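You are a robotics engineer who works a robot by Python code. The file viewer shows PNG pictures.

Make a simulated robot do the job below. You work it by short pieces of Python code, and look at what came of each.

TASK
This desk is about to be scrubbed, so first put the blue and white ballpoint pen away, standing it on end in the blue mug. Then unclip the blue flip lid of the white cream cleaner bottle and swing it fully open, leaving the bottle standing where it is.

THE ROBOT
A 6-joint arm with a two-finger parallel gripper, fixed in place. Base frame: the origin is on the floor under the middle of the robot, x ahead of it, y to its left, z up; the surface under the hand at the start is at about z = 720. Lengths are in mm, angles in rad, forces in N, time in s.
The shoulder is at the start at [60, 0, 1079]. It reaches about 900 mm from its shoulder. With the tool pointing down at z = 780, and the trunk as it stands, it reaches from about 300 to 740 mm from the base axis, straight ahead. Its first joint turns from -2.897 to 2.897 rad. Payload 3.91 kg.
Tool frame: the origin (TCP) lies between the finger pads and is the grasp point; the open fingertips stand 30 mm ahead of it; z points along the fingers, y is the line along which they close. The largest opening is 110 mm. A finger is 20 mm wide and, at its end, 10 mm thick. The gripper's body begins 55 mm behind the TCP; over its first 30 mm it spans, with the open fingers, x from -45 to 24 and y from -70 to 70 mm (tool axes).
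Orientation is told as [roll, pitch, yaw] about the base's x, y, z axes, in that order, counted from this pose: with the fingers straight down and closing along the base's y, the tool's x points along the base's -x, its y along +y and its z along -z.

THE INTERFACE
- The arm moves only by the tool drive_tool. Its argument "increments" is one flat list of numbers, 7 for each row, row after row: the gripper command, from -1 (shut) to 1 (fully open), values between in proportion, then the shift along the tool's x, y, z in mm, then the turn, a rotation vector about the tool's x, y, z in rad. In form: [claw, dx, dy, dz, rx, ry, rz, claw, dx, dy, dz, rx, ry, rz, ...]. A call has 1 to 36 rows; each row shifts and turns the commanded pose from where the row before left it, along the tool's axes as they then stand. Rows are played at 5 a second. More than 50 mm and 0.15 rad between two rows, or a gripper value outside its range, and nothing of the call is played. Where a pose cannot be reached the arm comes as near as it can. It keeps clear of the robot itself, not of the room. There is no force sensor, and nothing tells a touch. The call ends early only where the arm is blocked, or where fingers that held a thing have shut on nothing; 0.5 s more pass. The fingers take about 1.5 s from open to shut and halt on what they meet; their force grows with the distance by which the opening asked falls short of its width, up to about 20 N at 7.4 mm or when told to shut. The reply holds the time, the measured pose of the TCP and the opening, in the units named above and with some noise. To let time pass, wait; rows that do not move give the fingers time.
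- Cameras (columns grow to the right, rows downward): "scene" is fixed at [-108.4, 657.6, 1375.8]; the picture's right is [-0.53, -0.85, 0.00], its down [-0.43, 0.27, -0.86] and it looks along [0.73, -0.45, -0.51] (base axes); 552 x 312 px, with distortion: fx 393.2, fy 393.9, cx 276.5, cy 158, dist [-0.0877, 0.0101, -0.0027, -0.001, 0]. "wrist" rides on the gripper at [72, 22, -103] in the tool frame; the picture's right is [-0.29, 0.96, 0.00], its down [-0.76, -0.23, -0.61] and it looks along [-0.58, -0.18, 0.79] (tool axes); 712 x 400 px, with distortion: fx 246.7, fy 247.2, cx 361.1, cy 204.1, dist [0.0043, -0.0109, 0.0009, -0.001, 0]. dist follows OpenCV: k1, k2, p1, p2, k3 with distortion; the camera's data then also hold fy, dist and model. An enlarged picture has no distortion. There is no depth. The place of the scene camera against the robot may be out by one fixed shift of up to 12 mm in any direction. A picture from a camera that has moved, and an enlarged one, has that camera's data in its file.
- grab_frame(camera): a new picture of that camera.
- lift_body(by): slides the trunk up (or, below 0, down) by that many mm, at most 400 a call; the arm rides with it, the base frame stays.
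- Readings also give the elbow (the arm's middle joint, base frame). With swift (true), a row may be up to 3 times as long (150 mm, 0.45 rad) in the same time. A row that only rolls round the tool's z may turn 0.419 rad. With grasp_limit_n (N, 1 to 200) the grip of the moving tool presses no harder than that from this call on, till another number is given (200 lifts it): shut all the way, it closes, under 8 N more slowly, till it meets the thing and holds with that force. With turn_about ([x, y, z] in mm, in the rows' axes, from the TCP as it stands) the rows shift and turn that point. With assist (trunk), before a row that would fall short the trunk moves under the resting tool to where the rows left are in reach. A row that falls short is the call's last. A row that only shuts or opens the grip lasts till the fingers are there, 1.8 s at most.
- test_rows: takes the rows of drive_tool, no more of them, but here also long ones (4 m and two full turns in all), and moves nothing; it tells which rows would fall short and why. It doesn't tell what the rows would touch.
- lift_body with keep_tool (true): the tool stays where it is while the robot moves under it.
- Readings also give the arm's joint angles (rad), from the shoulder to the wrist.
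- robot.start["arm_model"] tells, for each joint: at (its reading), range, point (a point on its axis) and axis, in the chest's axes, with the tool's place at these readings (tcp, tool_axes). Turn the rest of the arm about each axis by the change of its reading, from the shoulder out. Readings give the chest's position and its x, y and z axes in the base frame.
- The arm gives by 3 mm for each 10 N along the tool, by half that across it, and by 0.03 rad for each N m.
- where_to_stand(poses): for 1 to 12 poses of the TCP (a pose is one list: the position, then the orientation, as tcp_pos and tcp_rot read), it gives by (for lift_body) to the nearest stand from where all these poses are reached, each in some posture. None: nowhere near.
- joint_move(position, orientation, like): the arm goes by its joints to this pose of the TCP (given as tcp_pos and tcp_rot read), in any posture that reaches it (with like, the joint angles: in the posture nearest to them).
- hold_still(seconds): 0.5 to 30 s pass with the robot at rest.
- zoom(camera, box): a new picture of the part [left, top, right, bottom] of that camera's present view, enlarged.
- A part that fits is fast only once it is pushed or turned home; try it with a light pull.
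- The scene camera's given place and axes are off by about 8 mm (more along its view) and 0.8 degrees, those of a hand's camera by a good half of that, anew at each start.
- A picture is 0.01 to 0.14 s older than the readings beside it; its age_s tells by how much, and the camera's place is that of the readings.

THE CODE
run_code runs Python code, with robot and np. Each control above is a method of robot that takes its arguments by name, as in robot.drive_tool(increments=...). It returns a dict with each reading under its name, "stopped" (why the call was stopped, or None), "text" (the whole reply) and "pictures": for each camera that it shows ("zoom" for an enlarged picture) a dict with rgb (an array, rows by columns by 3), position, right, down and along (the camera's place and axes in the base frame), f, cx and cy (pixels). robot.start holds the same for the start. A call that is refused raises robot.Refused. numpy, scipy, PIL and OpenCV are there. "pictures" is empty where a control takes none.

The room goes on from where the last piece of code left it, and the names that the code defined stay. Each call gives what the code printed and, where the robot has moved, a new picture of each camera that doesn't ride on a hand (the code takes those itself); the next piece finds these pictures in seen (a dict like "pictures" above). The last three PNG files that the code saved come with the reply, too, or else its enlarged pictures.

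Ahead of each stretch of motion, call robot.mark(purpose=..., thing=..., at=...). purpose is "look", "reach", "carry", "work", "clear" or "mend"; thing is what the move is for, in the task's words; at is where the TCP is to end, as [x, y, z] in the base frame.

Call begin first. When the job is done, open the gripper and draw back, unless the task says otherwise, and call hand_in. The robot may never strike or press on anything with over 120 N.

Request:
begin()

```text
The code runs in /workdir/runs/start0.
time: 0.0
tcp_pos: [456.9, 116.7, 1142.4]
tcp_rot: [0.001, 0.001, 0.0]
opening: 110.0
joint angles: [-0.283, 0.319, 0.0, 1.421, 0.0, 1.401, 0.283]
elbow: [141.2, 26.3, 1434.6]
trunk travel left (down, up): [-519.0, 71.0]
chest position: [0.7, 0.5, 1078.5]
chest axes: [[1.0, 0.0, -0.0005], [0.0, 1.0, -0.0007], [0.0005, 0.0007, 1.0]]
at 0 s; pictures: scene
```

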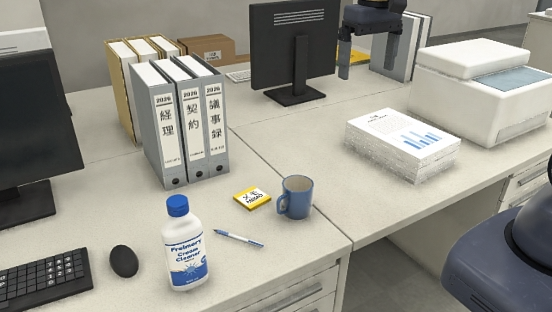

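```python
from PIL import Image
import cv2, json
print({k:(v if k not in('pictures',) else list(v.keys())) for k,v in robot.start.items()})
def save(p,name,scale=1):
    im=Image.fromarray(p['rgb'])
    if scale!=1: im=im.resize((int(im.width*scale),int(im.height*scale)),Image.LANCZOS)
    im.save(name)
r=robot.grab_frame(camera='wrist'); w0=r['pictures']['wrist']; save(w0,'w0.png',2)
print({k:v for k,v in w0.items() if k!='rgb'})
r=robot.zoom(camera='scene',box=[140,160,330,300]); z0=r['pictures']['zoom']; save(z0,'z0.png')
print({k:v for k,v in z0.items() if k!='rgb'}, z0['rgb'].shape)
s0=robot.grab_frame(camera='scene')['pictures']['scene']; save(s0,'s0.png',2.5)
print({k:v for k,v in s0.items() if k!='rgb'})
```

```text
{'stopped': None, 'text': 'time: 0.0\ntcp_pos: [456.9, 116.7, 1142.4]\ntcp_rot: [0.001, 0.001, 0.0]\nopening: 110.0\njoint angles: [-0.283, 0.319, 0.0, 1.421, 0.0, 1.401, 0.283]\nelbow: [141.2, 26.3, 1434.6]\ntrunk travel left (down, up): [-519.0, 71.0]\nchest position: [0.7, 0.5, 1078.5]\nchest axes: [[1.0, 0.0, -0.0005], [0.0, 1.0, -0.0007], [0.0005, 0.0007, 1.0]]', 'time': 0.0, 'tcp_pos': [456.9, 116.7, 1142.4], 'tcp_rot': [0.001, 0.001, 0.0], 'opening': 110.0, 'joint angles': [-0.283, 0.319, 0.0, 1.421, 0.0, 1.401, 0.283], 'elbow': [141.2, 26.3, 1434.6], 'trunk travel left (down, up)': [-519.0, 71.0], 'chest position': [0.7, 0.5, 1078.5], 'chest axes': [[1.0, 0.0, -0.0005], [0.0, 1.0, -0.0007], [0.0005, 0.0007, 1.0]], 'pictures': ['scene', 'wrist'], 'arm_model': {'at': [-0.28344, 0.31922, 0.0, 1.42105, 0.0, 1.40132, 0.28344], 'range': [[-2.86234, 2.86234], [-1.46608, 2.05949], [0.0, 0.0], [0.03491, 2.6529], [-2.86234, 2.86234], [-2.00713, 2.00713], [-3.00197, 3.00197]], 'point': [[59.5, -0.6, -165.4], [59.5, -0.7, 0.2], [92.3, 8.8, 103.9], [141.6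, 23.0, 355.3], [238.5, 51.2, 307.6], [454.8, 114.2, 269.3], [454.8, 114.3, 199.3]], 'axis': [[0.0005, 0.0007, -1.0], [-0.2796, 0.9601, 0.0005], [0.0, 0.0, 0.0], [-0.2796, 0.9601, 0.0005], [0.9464, 0.2757, -0.168], [-0.2796, 0.9601, 0.0005], [0.0005, 0.0007, -1.0]], 'slides': [False, False, False, False, False, False, False], 'tcp': [454.9, 114.4, 64.3], 'tool_axes': [[-1.0, 0.0001, -0.0005], [0.0001, 1.0, 0.0007], [0.0005, 0.0007, -1.0]]}}
{'position': array([ 386. ,  136.7, 1243.9]), 'right': array([ 2.90e-01,  9.57e-01, -5.00e-04]), 'down': array([ 0.759 , -0.2297,  0.6092]), 'along': array([ 0.5829, -0.177 , -0.7931]), 'f': 246.7, 'cx': 361.1, 'cy': 204.1, 'fy': 247.2, 'dist': array([ 0.0043, -0.0109,  0.0009, -0.001 ,  0.    ]), 'model': 'radial', 'age_s': 0.018}
{'position': array([-108.4,  657.6, 1375.8]), 'right': array([-0.5255, -0.8508,  0.    ]), 'down': array([-0.4309,  0.2662, -0.8622]), 'along': array([ 0.7336, -0.4531, -0.5065]), 'f': 861.5, 'cx': 369.5, 'cy': -4.4, 'age_s': 0.023} (315, 552, 3)
{'position': array([-108.4,  657.6, 1375.8]), 'right': array([-0.5255, -0.8508,  0.    ]), 'down': array([-0.4309,  0.2662, -0.8622]), 'along': array([ 0.7336, -0.4531, -0.5065]), 'f': 393.2, 'cx': 276.5, 'cy': 158.0, 'fy': 393.9, 'dist': array([-0.0877,  0.0101, -0.0027, -0.001 ,  0.    ]), 'model': 'radial', 'age_s': 0.023}
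at 0 s; pictures: w0.png, z0.png, s0.png
```

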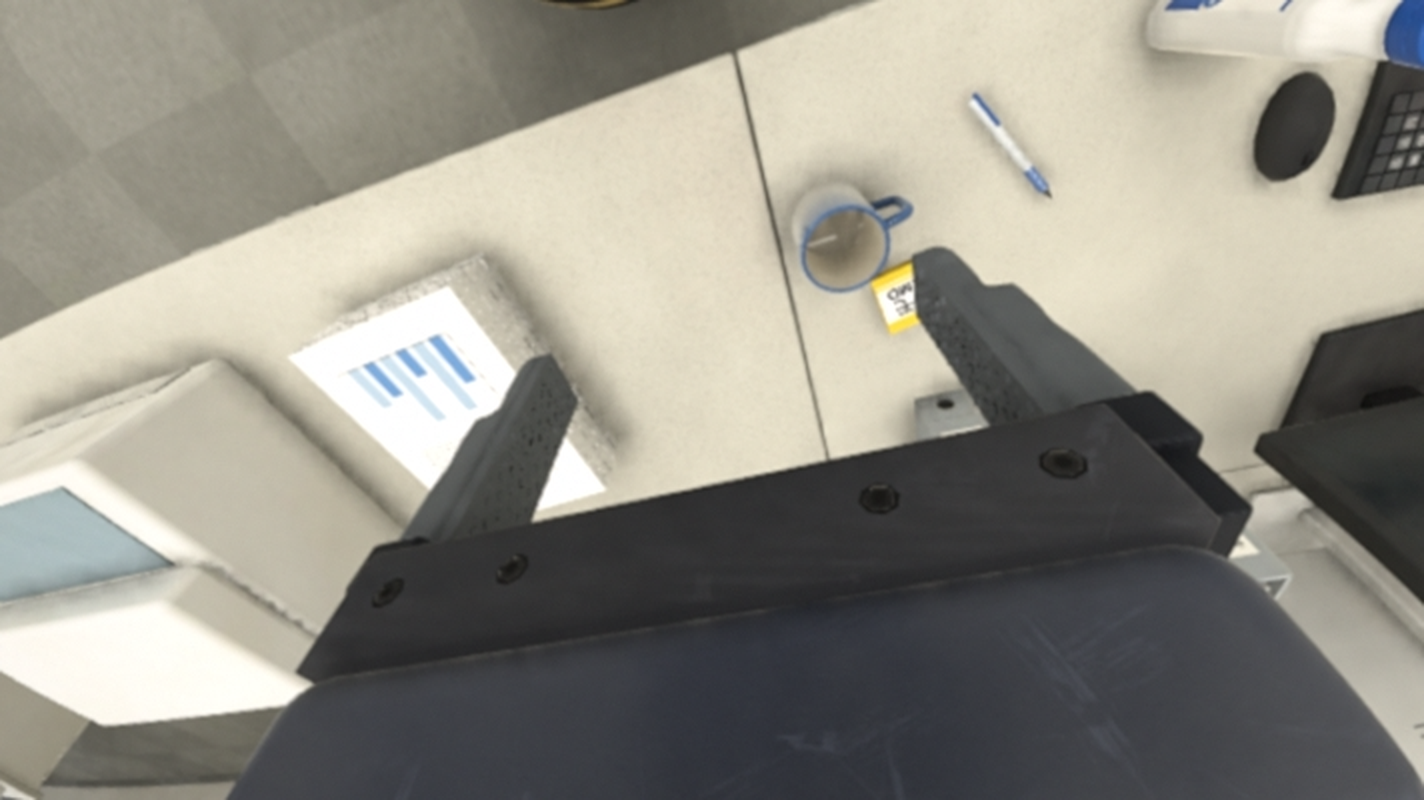

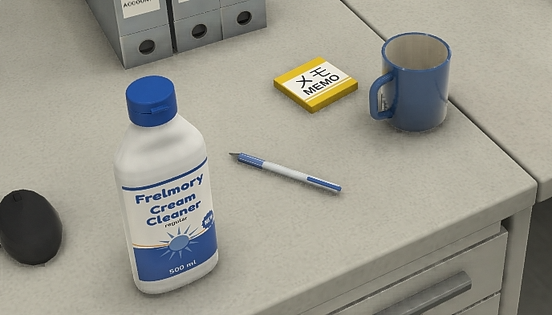

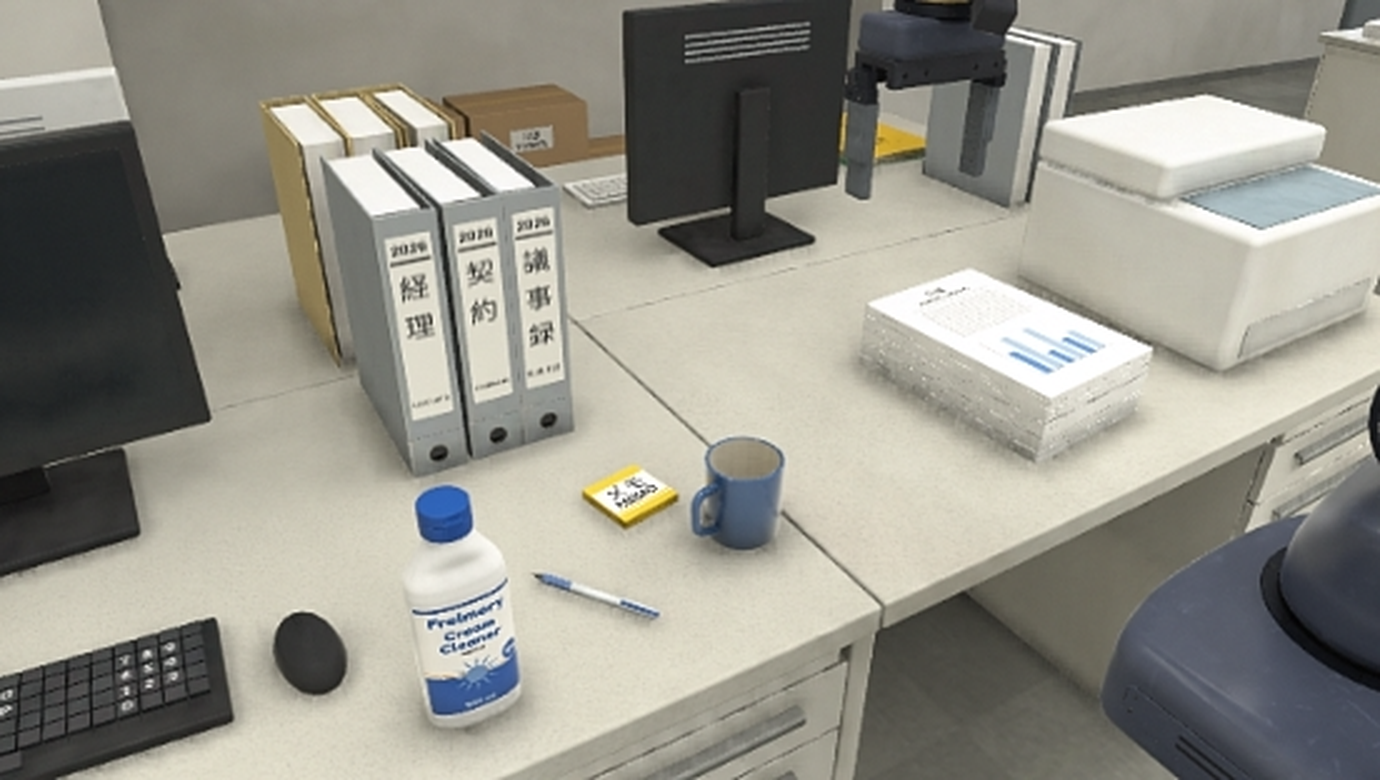

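```python
def zoom(cam,box,name,scale=2):
    p=robot.zoom(camera=cam,box=box)['pictures']['zoom']; save(p,name,scale); return p
zc=zoom('scene',[140,186,220,231],'zc.png',2.5)
zp=zoom('scene',[200,215,280,260],'zp.png',2.5)
zm=zoom('scene',[250,170,344,223],'zm.png',2.5)
for p in (zc,zp,zm): print(p['rgb'].shape,p['f'],p['cx'],p['cy'])
```

```text
(315, 552, 3) 2654.5 934.0 -187.8
(315, 552, 3) 2685.6 527.8 -389.2
(315, 552, 3) 2294.2 155.2 -68.5
at 0 s; pictures: zc.png, zp.png, zm.png
```

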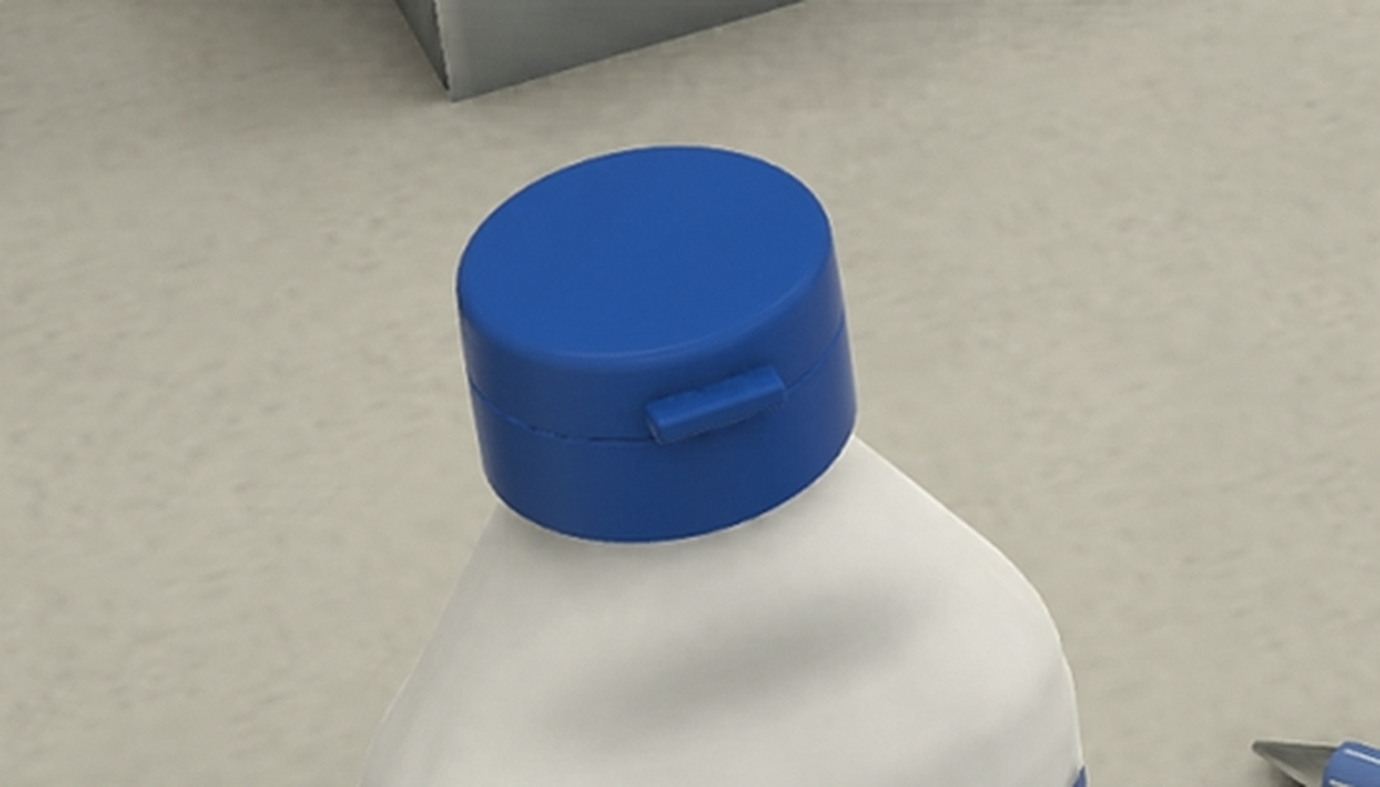

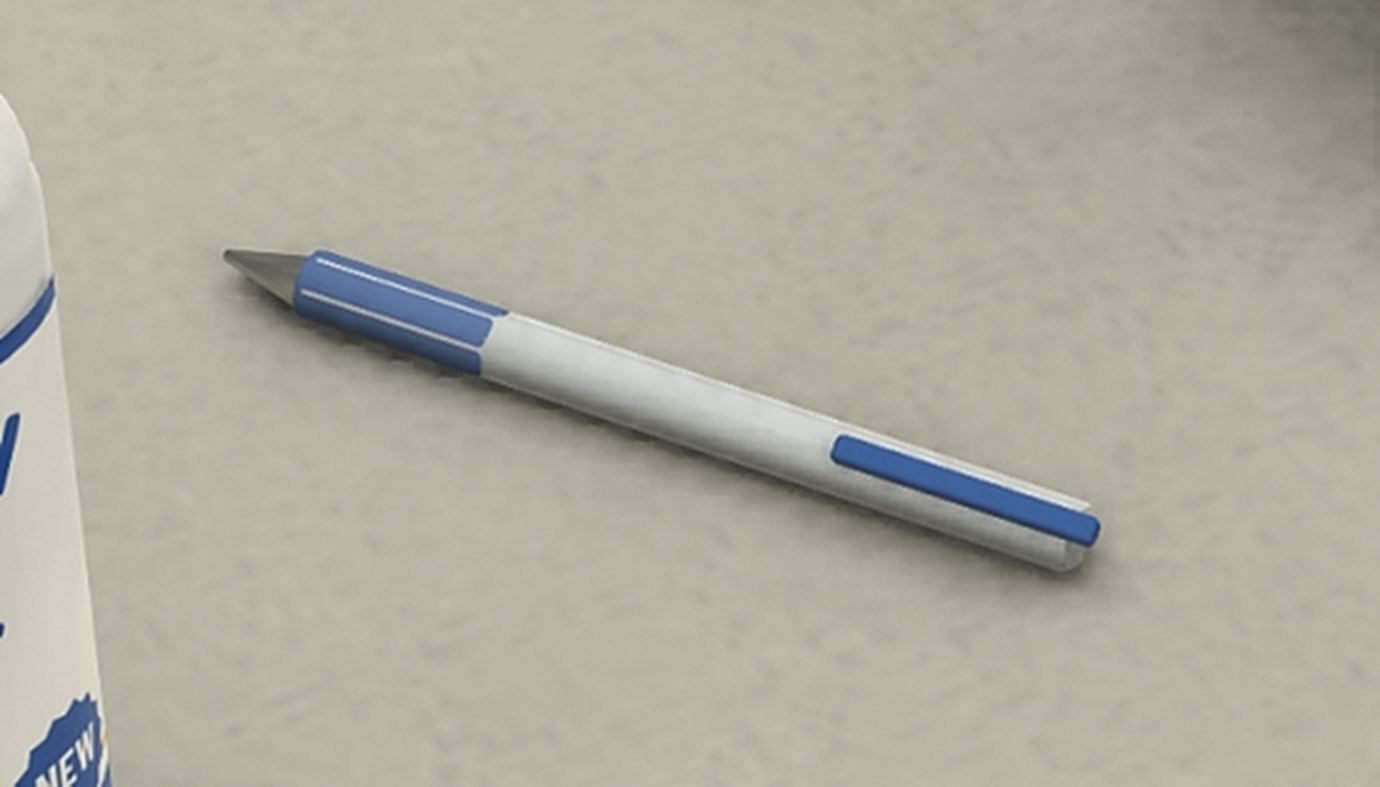

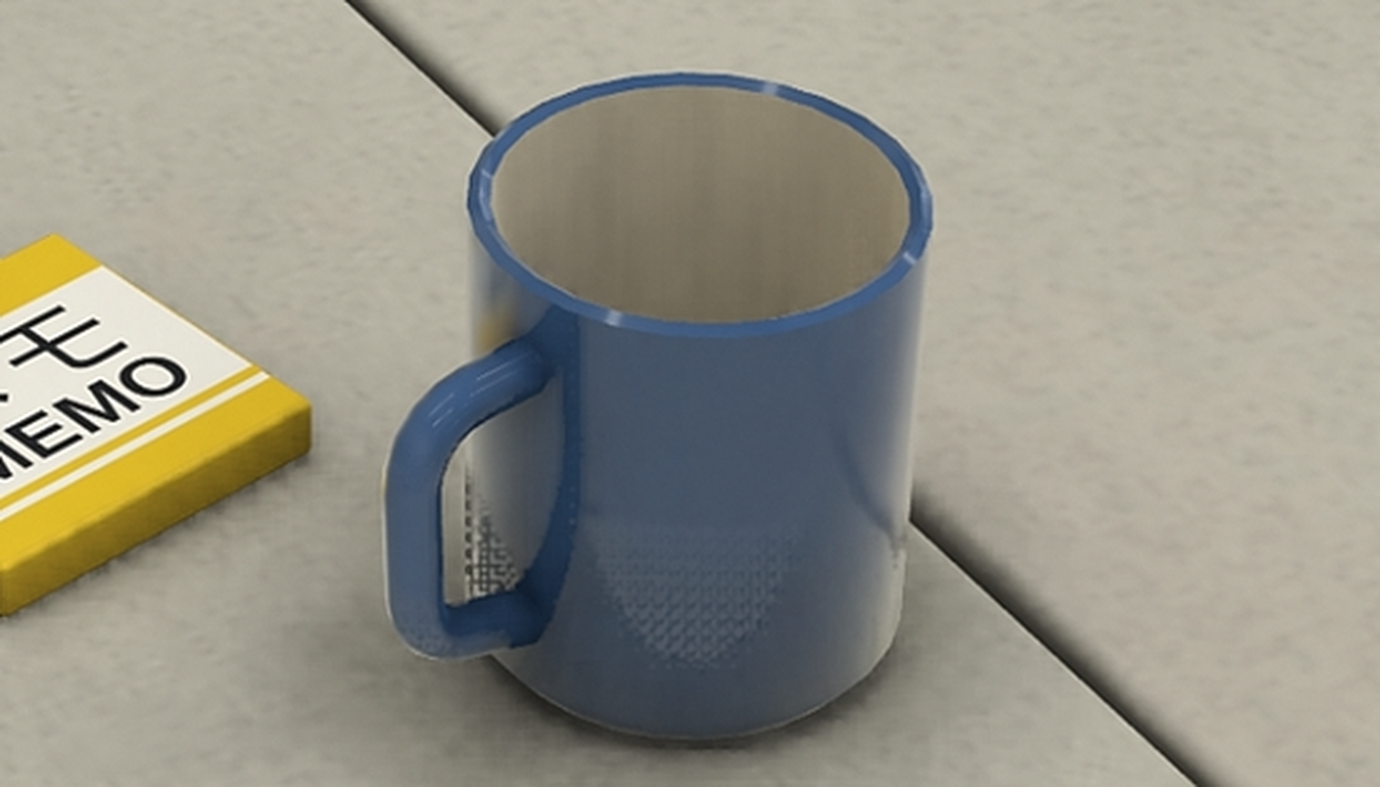

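```python
wp=zoom('wrist',[445,38,565,106],'wp.png',2)
wm=zoom('wrist',[365,86,485,154],'wm.png',2)
wc=zoom('wrist',[562,0,712,84],'wc.png',2)
for p in (wp,wm,wc): print(p['rgb'].shape,p['f'],p['cx'],p['cy'],p['position'])
```

```text
(398, 712, 3) 1398.9 -468.9 953.7 [ 386.   136.7 1243.9]
(398, 712, 3) 1437.4 -17.7 689.1 [ 386.   136.7 1243.9]
(398, 712, 3) 858.2 -701.0 818.7 [ 386.   136.7 1243.9]
at 0 s; pictures: wp.png, wm.png, wc.png
```

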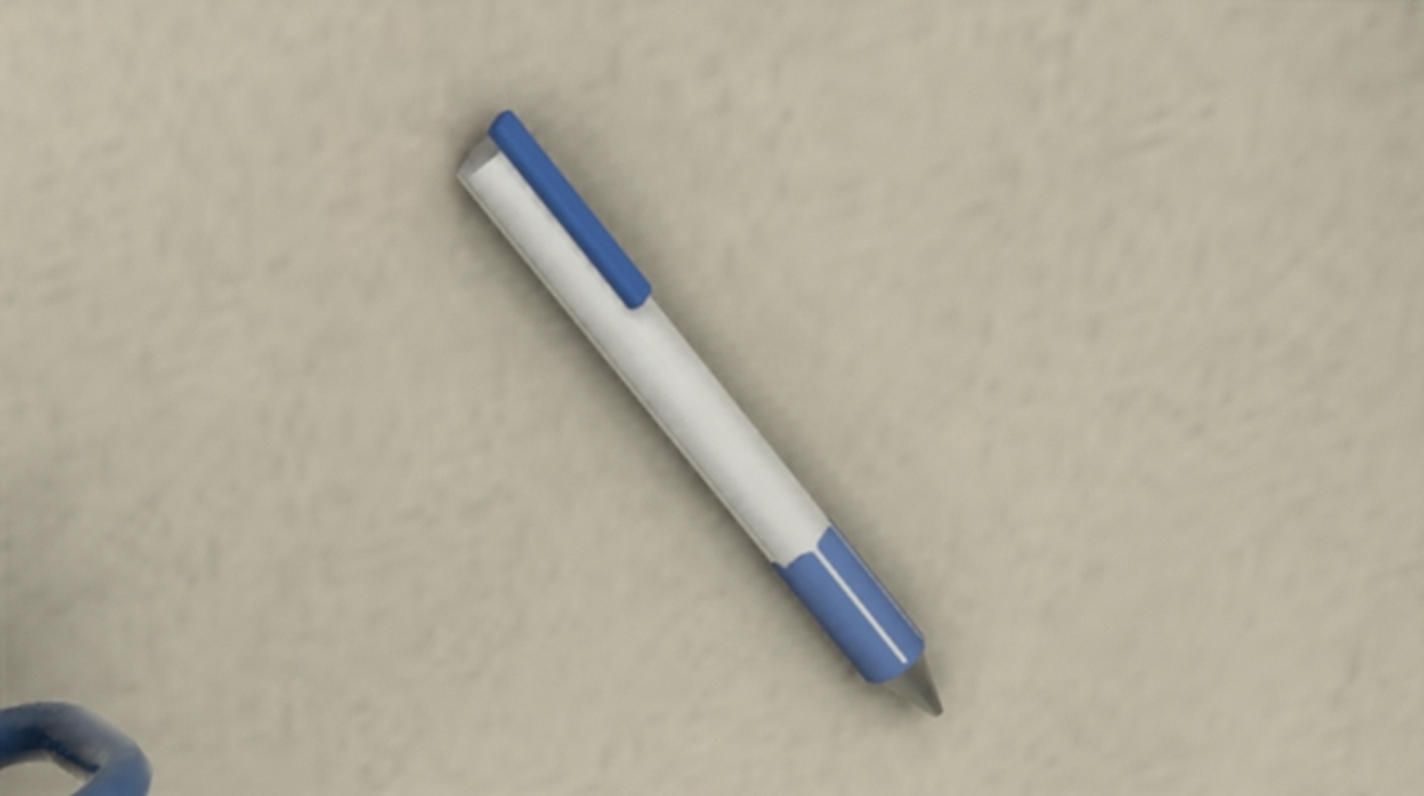

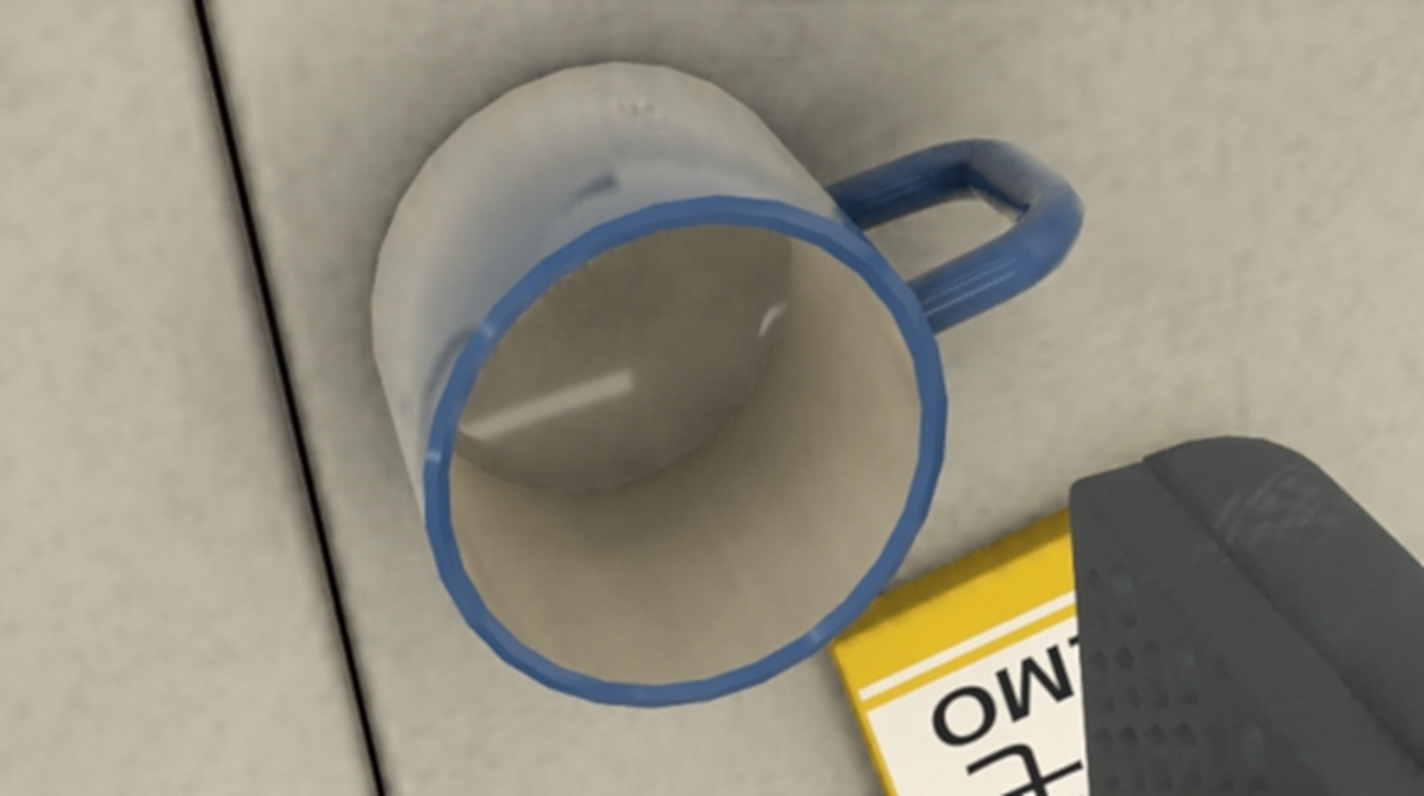

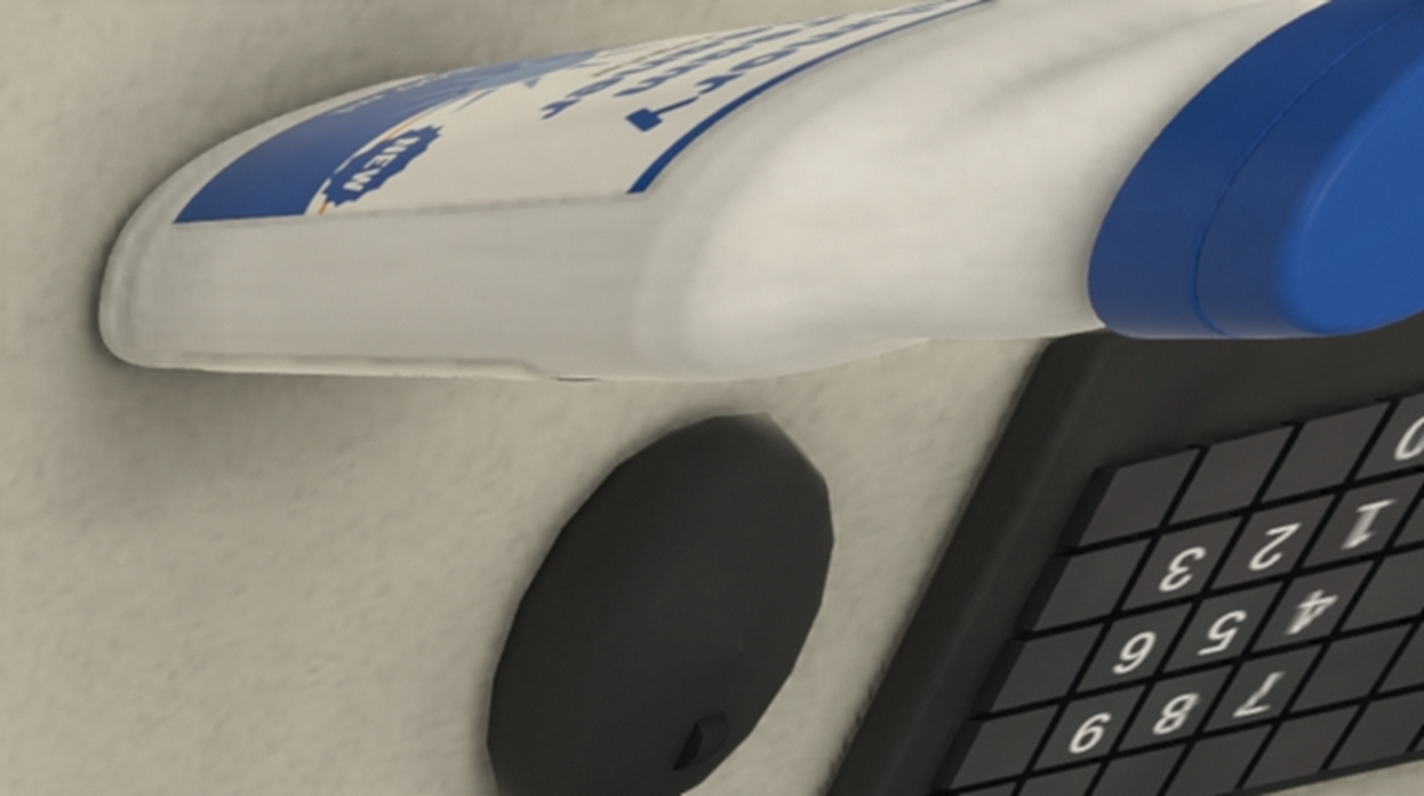

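```python
from scipy.spatial.transform import Rotation as Rot, Slerp
from scipy.optimize import least_squares
np.set_printoptions(precision=3,suppress=True,linewidth=150)
def ray(p,u,v,s=1):
    u=(u+.5)/s-.5; v=(v+.5)/s-.5
    fy=p.get('fy',p['f'])
    if 'dist' in p:
        K=np.array([[p['f'],0,p['cx']],[0,fy,p['cy']],[0,0,1]])
        x,y=cv2.undistortPoints(np.array([[[u,v]]],float),K,np.array(p['dist']))[0,0]
    else: x=(u-p['cx'])/p['f']; y=(v-p['cy'])/fy
    d=x*np.array(p['right'])+y*np.array(p['down'])+np.array(p['along'])
    return np.array(p['position'],float),d/np.linalg.norm(d)
def onz(p,u,v,z,s=1):
    o,d=ray(p,u,v,s); return o+d*(z-o[2])/d[2]
def proj(p,X,s=1):
    X=np.atleast_2d(X)-np.array(p['position']); Rm=np.array([p['right'],p['down'],p['along']])
    c=X@Rm.T; x=c[:,0]/c[:,2]; y=c[:,1]/c[:,2]
    if 'dist' in p:
        k1,k2,p1,p2,k3=p['dist']; r2=x*x+y*y; k=1+k1*r2+k2*r2*r2+k3*r2**3
        x,y=x*k+2*p1*x*y+p2*(r2+2*x*x), y*k+p1*(r2+2*y*y)+2*p2*x*y
    return (np.c_[x*p['f']+p['cx'],y*p.get('fy',p['f'])+p['cy']]+.5)*s-.5
def tri(*rays):
    A=np.zeros((3,3));b=np.zeros(3)
    for o,d in rays:
        M=np.eye(3)-np.outer(d,d);A+=M;b+=M@o
    X=np.linalg.solve(A,b)
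    return X,[round(float(np.linalg.norm(np.cross(X-o,d))),2) for o,d in rays]
print('tip',tri(ray(zp,225,254,2.5),ray(wp,940,713,2)))
print('end',tri(ray(zp,1078,540,2.5),ray(wp,482,155,2)))
print('mug',tri(ray(zm,700,203,2.5),ray(wm,686,452,2)))
for z in (725,):
    print(onz(zp,225,254,z,2.5),onz(wp,940,713,z,2),onz(zp,1078,540,z,2.5),onz(wp,482,155,z,2))
def circ(P):
    P=np.array(P)[:,:2]; A=np.c_[2*P,np.ones(len(P))]; s=np.linalg.lstsq(A,(P**2).sum(1),rcond=None)[0]
    r=np.sqrt(s[2]+s[0]**2+s[1]**2); return s[:2],r,np.std(np.linalg.norm(P-s[:2],axis=1))
ms=[(468,195),(700,71),(933,210),(700,338),(520,115),(870,118),(880,295),(530,290)]
mw=[(424,490),(720,196),(947,410),(650,707),(530,268),(870,243),(880,598),(500,660)]
for z in (805,810,815,820,825):
    print(z,circ([onz(zm,u,v,z,2.5) for u,v in ms]),circ([onz(wm,u,v,z,2) for u,v in mw]))
print('mug base',circ([onz(zm,u,v,722,2.5) for u,v in [(500,665),(580,720),(690,740),(800,718),(890,648)]]),circ([onz(wm,u,v,722,2) for u,v in [(372,310),(430,155),(520,88),(620,62),(710,85)]]))
cs=[(457,280),(680,145),(831,235),(600,360),(520,188),(780,167),(760,315),(490,335)]
for z in (900,910,920,930,940):
    print(z,circ([onz(zc,u,v,z,2.5) for u,v in cs]))
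for u,v in [(135,284),(150,293),(175,290),(200,280),(218,262)]: print(onz(z0,u,v,720))
```

```text
tip (array([600.892, 404.168, 741.52 ]), [1.39, 1.39])
end (array([492.637, 328.92 , 737.625]), [3.73, 3.73])
mug (array([553.876, 191.154, 829.909]), [4.58, 4.58])
[617.531 397.181 725.   ] [609.262 414.093 725.   ] [500.424 320.968 725.   ] [498.379 336.478 725.   ]
805 (array([579.251, 168.073]), np.float64(41.54024755595763), np.float64(0.3418297506476278)) (array([570.34 , 196.816]), np.float64(40.16263706452865), np.float64(0.23764413662335057))
810 (array([573.227, 172.361]), np.float64(41.17637012466537), np.float64(0.3388354465949638)) (array([568.24 , 196.131]), np.float64(39.70509961790565), np.float64(0.23493686689648727))
815 (array([567.204, 176.649]), np.float64(40.81249269338109), np.float64(0.33584114254236047)) (array([566.14 , 195.446]), np.float64(39.24756217128303), np.float64(0.23222959716965585))
820 (array([561.18 , 180.937]), np.float64(40.44861526209214), np.float64(0.3328468384897465)) (array([564.04 , 194.761]), np.float64(38.79002472465771), np.float64(0.22952232744279769))
825 (array([555.156, 185.225]), np.float64(40.08473783079789), np.float64(0.32985253443712603)) (array([561.94 , 194.076]), np.float64(38.332487278037846), np.float64(0.22681505771595967))
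mug base (array([572.314, 173.623]), np.float64(38.68162386786578), np.float64(0.36983962549091265)) (array([569.571, 196.555]), np.float64(38.43522839473854), np.float64(0.17794927410543854))
900 (array([542.821, 493.319]), np.float64(21.537727366278226), np.float64(0.3311883066888898))
910 (array([529.134, 496.772]), np.float64(21.085063907556872), np.float64(0.32422764450542674))
920 (array([515.447, 500.225]), np.float64(20.63240044882386), np.float64(0.3172669823219872))
930 (array([501.76 , 503.678]), np.float64(20.179736990101475), np.float64(0.3103063201385352))
940 (array([488.073, 507.13 ]), np.float64(19.72707353136316), np.float64(0.3033456579551631))
[495.651 548.403 720.   ]
[477.752 539.813 720.   ]
[468.694 518.402 720.   ]
[467.5   493.614 720.   ]
[479.242 469.996 720.   ]
at 0 s; pictures: none, as the robot has not moved
```

```python
for i in range(4):
    r=robot.grab_frame(camera='wrist'); p=r['pictures']['wrist']
    print({k:v for k,v in r.items() if k not in('pictures','text')},p['position'],p['along'],p['right'])
print(r['text'])
p=robot.start['pictures']['wrist'];print(p['position'],p['along'],p['right'])
zg0=zoom('scene',[295,0,445,85],'zg0.png',2.5)
wf1=zoom('wrist',[190,160,350,250],'wf1.png',2)
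wf2=zoom('wrist',[420,110,600,211],'wf2.png',2)
```

```text
{'stopped': None, 'taken': ''} [ 386.   136.7 1243.9] [ 0.583 -0.177 -0.793] [ 0.29   0.957 -0.001]
{'stopped': None, 'taken': ''} [ 386.   136.7 1243.9] [ 0.583 -0.177 -0.793] [ 0.29   0.957 -0.001]
{'stopped': None, 'taken': ''} [ 386.   136.7 1243.9] [ 0.583 -0.177 -0.793] [ 0.29   0.957 -0.001]
{'stopped': None, 'taken': ''} [ 386.   136.7 1243.9] [ 0.583 -0.177 -0.793] [ 0.29   0.957 -0.001]
taken
[ 386.   136.7 1243.9] [ 0.583 -0.177 -0.793] [ 0.29   0.957 -0.001]
at 0 s; pictures: zg0.png, wf1.png, wf2.png
```

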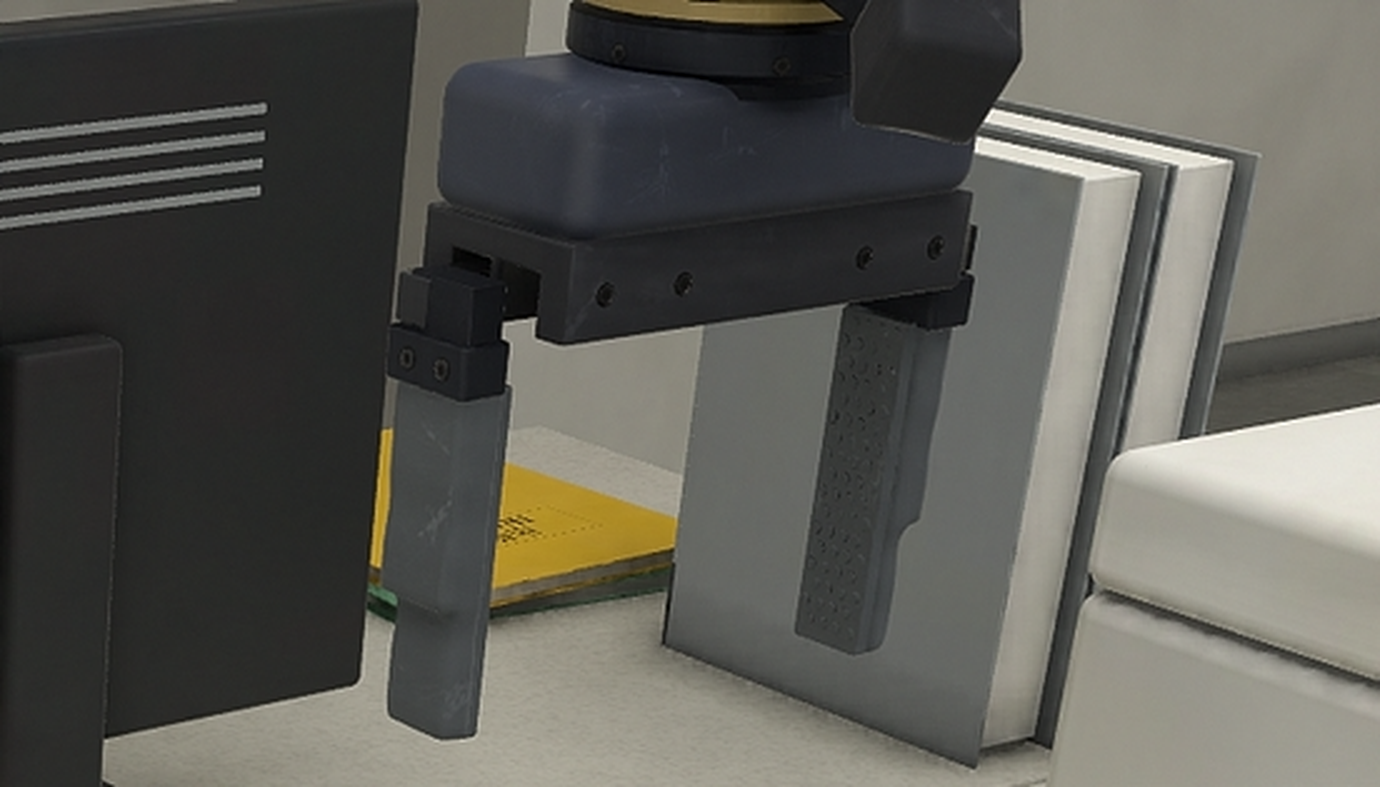

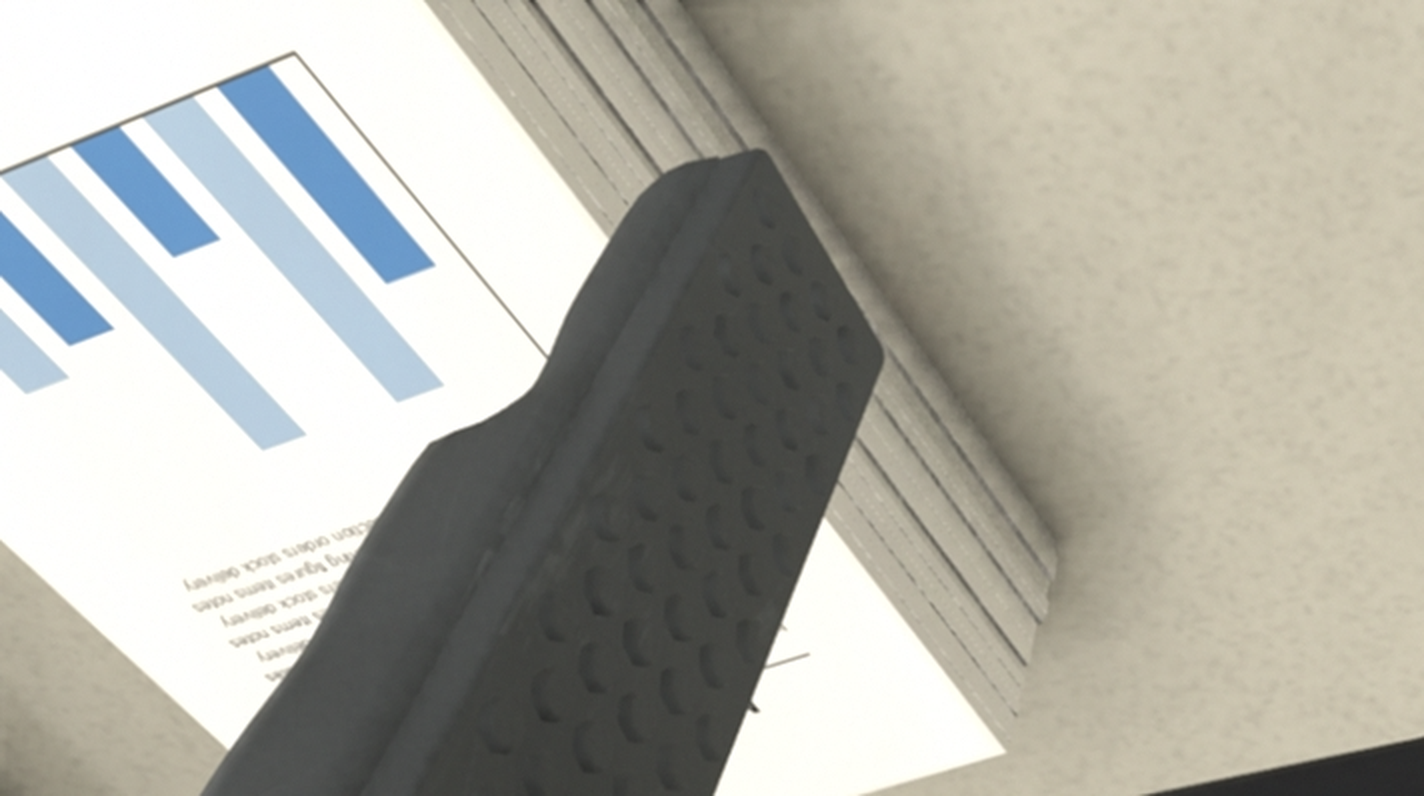

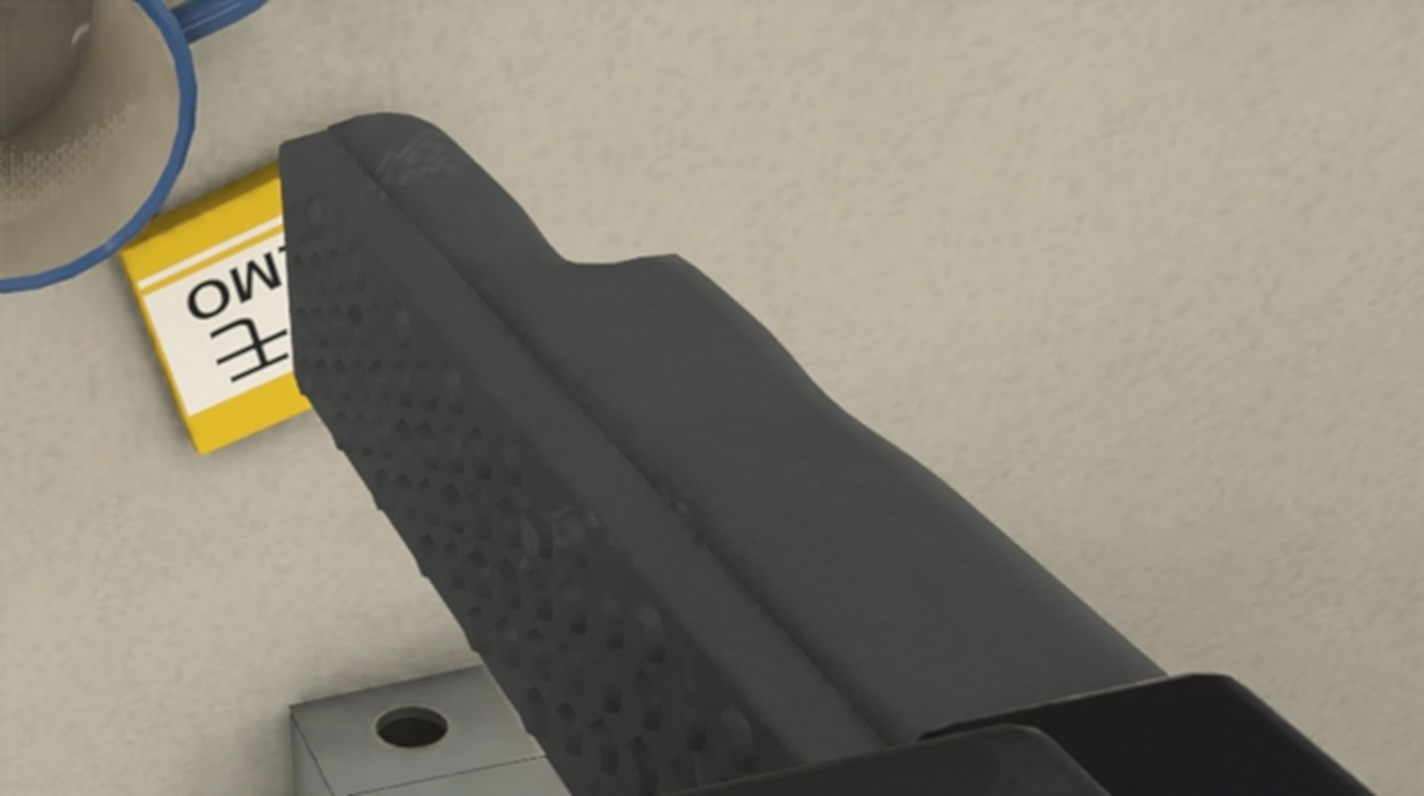

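```python
R0=np.diag([-1.,1,-1])
def rpy2R(r): return Rot.from_euler('xyz',r).as_matrix()@R0
def R2rpy(R): return Rot.from_matrix(R@R0).as_euler('xyz')
def rv(v): return Rot.from_rotvec(v).as_matrix()
D=np.pi/180
am=robot.start['arm_model']
def fk(q,chest=np.array([0.7,0.5,1078.5]),cax=np.eye(3),pts=False):
    R=np.eye(3);t=np.zeros(3);P=[]
    for i in range(7):
        a=np.array(am['axis'][i]);p=np.array(am['point'][i])
        P.append(R@p+t)
        if np.linalg.norm(a)<.5: continue
        Ri=rv(a/np.linalg.norm(a)*(q[i]-am['at'][i]))
        t=t+R@(p-Ri@p);R=R@Ri
    C=np.array(cax).T
    X=C@(R@np.array(am['tcp'])+t)+chest; RR=C@R@np.array(am['tool_axes']).T
    if pts: return X,RR,np.array(P)@C.T+chest
    return X,RR
idx=[0,1,3,4,5,6]
lo=np.array(am['range'])[idx,0];hi=np.array(am['range'])[idx,1]
def ik(X,R,q0,dz=0):
    ch=np.array([0.7,0.5,1078.5+dz])
    def f(x):
        q=np.zeros(7);q[idx]=x;a,b=fk(q,ch)
        return np.r_[a-X,200*Rot.from_matrix(b.T@R).as_rotvec()]
    s=least_squares(f,np.clip(np.array(q0)[idx],lo+1e-4,hi-1e-4),bounds=(lo,hi))
    q=np.zeros(7);q[idx]=s.x;return q,np.linalg.norm(s.fun)
st=robot.start
print(fk(st['joint angles'],np.array(st['chest position']),st['chest axes']))
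T0=np.array(st['tcp_pos']);Rs=rpy2R(st['tcp_rot'])
print('cam in tool',Rs.T@(w0['position']-T0),Rs.T@np.array([w0['right'],w0['down'],w0['along']]).T)
cor=np.array([[10,-55,30],[-10,-55,30],[10,55,30],[-10,55,30]])
Tc=w0['position']-R0@np.array([72,22,-103]);print(Tc)
for T in (T0,Tc,fk(st['joint angles'],np.array(st['chest position']),st['chest axes'])[0]):
    W=T+cor@R0.T
    print(proj(wf1,W[:2],2).ravel(),proj(wf2,W[2:],2).ravel(),proj(zg0,W,2.5).ravel())
print(zg0['f'],wf1['f'],wf2['f'])
print(robot.test_rows(increments=[1,0,0,0,0,0,0]))
```

```text
(array([ 455.746,  114.789, 1142.599]), array([[-1.   ,  0.   ,  0.001],
       [ 0.   ,  1.   ,  0.   ],
       [-0.001,  0.   , -1.   ]]))
cam in tool [  71.001   20.101 -101.409] [[-0.29  -0.758 -0.584]
 [ 0.957 -0.229 -0.178]
 [ 0.001 -0.61   0.792]]
[ 458.   114.7 1140.9]
[746.816 152.553 878.21  370.501] [277.288 139.476 294.868 388.437] [762.754 699.688 702.199 676.452 396.274 785.344 338.76  758.994]
[735.249 161.246 865.731 375.733] [242.907 154.549 262.945 398.629] [764.748 703.135 704.338 679.907 399.585 788.739 342.192 762.409]
[713.385 147.275 847.546 366.251] [248.816 132.699 268.748 383.053] [772.4   698.829 711.668 675.606 406.512 784.438 348.799 758.103]
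1388.1 1091.3 959.8
{'stopped': None, 'text': 'every row is in reach', 'every row is in reach': '', 'pictures': {}}
at 0 s; pictures: scene
```

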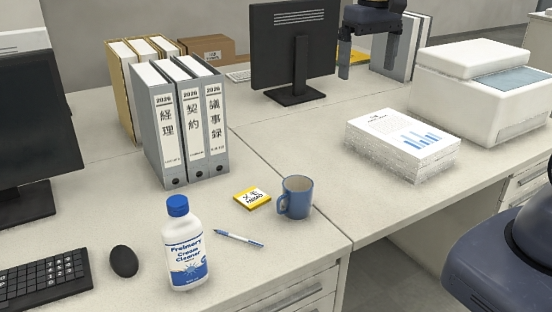

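```python
def toolR(az,tilt):
    # tilt: fingers lean from straight down toward azimuth az (camera on the opposite/lower side)
    return rv([0,0,az*D])@rv([0,-tilt*D,0])@R0
penE=np.array([498.4,336.5,725.5]);penT=np.array([609.3,414.1,725.5]);u=(penT-penE)/np.linalg.norm(penT-penE)
print(np.linalg.norm(penT-penE),np.arctan2(u[1],u[0])/D)
q0=np.array(st['joint angles'])
for al in (10,15,20,25,30):
    Rg=toolR(35,al);G=penE+50*u-Rg@np.array([4,0,27])
    qg,e=ik(G,Rg,q0);print('alpha',al,G,qg,round(e,2))
al=20
for az in (-110,-90,-70,-50,70,90,110,130):
    Rf=toolR(az+180,-(90-al));F=np.array([567,196,822])-Rf@np.array([4,0,27])
    best=[]
    for s5 in (-1.3,1.3):
        for s7 in (-1.5,1.5):
            q,e=ik(F,Rf,[-.4,.8,0,1.2,s5,1.4,s7])
            if e<.5 and q[5]>0: best=q
    print(az,F,best,'rot',np.linalg.norm(Rot.from_matrix(toolR(35,al).T@Rf).as_rotvec())/D, (Rf@toolR(35,al).T@u))
```

```text
135.35350013944966 34.98161665560685
alpha 10 [538.753 364.736 752.784] [-0.654  1.296  0.     1.031 -0.013  0.642  0.053] 0.0
alpha 15 [536.807 363.374 752.615] [-0.656  1.268  0.     1.121 -0.025  0.492  0.065] 0.0
alpha 20 [534.881 362.025 752.24 ] [-0.657  1.249  0.     1.201 -0.048  0.344  0.088] 0.0
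alpha 25 [532.989 360.7   751.661] [-0.659  1.238  0.     1.273 -0.105  0.197  0.147] 0.0
alpha 30 [531.146 359.409 750.883] [-0.661  1.235  0.     1.336 -0.479  0.054  0.521] 0.0
-110 [576.146 221.127 827.476] [] rot 95.18799868740207 [ 0. -0. -1.]
-90 [567.    222.74  827.476] [-0.687  1.679  0.     0.338 -0.91   1.972 -0.86 ] rot 102.31063758959296 [ 0.  0. -1.]
-70 [557.854 221.127 827.476] [-0.75   1.475  0.     0.825 -1.048  1.617 -0.759] rot 111.75203816001058 [ 0.  0. -1.]
-50 [549.812 216.484 827.476] [-0.783  1.344  0.     1.186 -1.298  1.334 -0.629] rot 122.9275338165448 [ 0.  0. -1.]
70 [557.854 170.873 827.476] [0.023 1.253 0.    1.513 1.742 1.127 0.395] rot 155.44682653335252 [-0.  0. -1.]
90 [567.    169.26  827.476] [0.046 1.332 0.    1.224 1.335 1.306 0.609] rot 141.88637038453118 [-0. -0. -1.]
110 [576.146 170.873 827.476] [0.017 1.457 0.    0.871 1.07  1.58  0.746] rot 129.0065716046778 [-0. -0. -1.]
130 [584.188 175.516 827.476] [-0.044  1.648  0.     0.409  0.918  1.924  0.845] rot 117.15647387911046 [-0. -0. -1.]
at 0 s; pictures: none, as the robot has not moved
```

```python
S={'X':np.array([456.5,115.5,1142.3]),'R':R0.copy(),'g':110.}
LOG=[]
def gcmd(mm): return float(np.clip(mm/55-1,-1,1))
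def rows_from(poses,X=None,R=None):
    X=S['X'] if X is None else X;R=S['R'] if R is None else R;out=[]
    for Xn,Rn,g in poses:
        out+=[gcmd(g)]+list(map(float,R.T@(Xn-X)))+list(map(float,Rot.from_matrix(R.T@Rn).as_rotvec()));X,R=Xn,Rn
    return out
def timed(fn,vmax=40,wmax=.125,ramp=2.0,nmin=2):
    ss=np.linspace(0,1,301);P=[fn(s) for s in ss]
    c=[max(np.linalg.norm(b[0]-a[0])/vmax,np.linalg.norm(Rot.from_matrix(a[1].T@b[1]).as_rotvec())/wmax,1e-9) for a,b in zip(P,P[1:])]
    c=np.r_[0,np.cumsum(c)];n=max(nmin,int(np.ceil(c[-1]+ramp)))
    t=np.arange(n)+.5;v=np.minimum(1,np.minimum(t,n-t)/max(ramp,1e-6));v=np.cumsum(v)/v.sum()*c[-1]
    return [fn(float(np.interp(x,c,ss))) for x in v]
def bez(P,s):
    P=[np.array(p,float) for p in P]
    while len(P)>1:P=[a+(b-a)*s for a,b in zip(P,P[1:])]
    return P[0]
def slerp(Ra,Rb,s): return Ra@rv(s*Rot.from_matrix(Ra.T@Rb).as_rotvec())
def sm(s,a=0,b=1):
    t=np.clip((s-a)/(b-a),0,1);return t*t*(3-2*t)
def seg(X,R,g,via=(),**k):
    Xa,Ra,ga=S['X'].copy(),S['R'].copy(),S['g']
    return timed(lambda s:(bez([Xa,*via,X],s),slerp(Ra,R,s),ga+(g-ga)*min(1,s*1.3)),**k)
def test(poses): print(len(poses),'rows:',robot.test_rows(increments=rows_from(poses))['text'])
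def go(poses,**k):
    r=robot.drive_tool(increments=rows_from(poses),**k)
    S['X'],S['R'],S['g']=poses[-1][0].copy(),poses[-1][1].copy(),poses[-1][2]
    LOG.append((dict(S),r));S['r']=r
    print(r['text']);Xf,Rf=fk(r['joint angles'],np.array(r['chest position']),r['chest axes'])
    print('stopped',r['stopped'],'cmd',S['X'],'meas-cmd',np.array(r['tcp_pos'])-S['X'],'fk-cmd',Xf-S['X'],'rot',Rot.from_matrix(rpy2R(r['tcp_rot'])@S['R'].T).as_rotvec(),list(r['pictures']))
    return r
P=seg(np.array([505,305,1005.]),toolR(28,6),50,via=[(480,230,1110)])
test(P)
robot.mark(purpose='reach',thing='blue and white ballpoint pen',at=[535,362,752])
r1=go(P)
w1=robot.grab_frame(camera='wrist')['pictures']['wrist'];save(w1,'w1.png',2)
print(rpy2R(r1['tcp_rot']).T@(w1['position']-np.array(r1['tcp_pos'])))
```

```text
9 rows: every row is in reach
time: 2.9
tcp_pos: [505.2, 304.4, 1005.4]
tcp_rot: [0.003, -0.098, 0.487]
opening: 49.6
joint angles: [-0.6, 0.731, 0.0, 1.243, -0.01, 1.066, 0.119]
elbow: [242.7, 126.6, 1370.2]
joints allow a turn about the tool's z of: [2.793, -3.142]
trunk travel left (down, up): [-519.0, 71.0]
chest position: [1.0, 1.0, 1078.5]
chest axes: [[1.0, 0.0, -0.0007], [0.0, 1.0, -0.0011], [0.0007, 0.0011, 1.0]]
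stopped None cmd [ 505.  305. 1005.] meas-cmd [ 0.2 -0.6  0.4] fk-cmd [ 1.163 -2.017  1.167] rot [-0.001  0.007 -0.001] []
[  72.298   20.741 -102.303]
at 3 s; pictures: scene, w1.png
```

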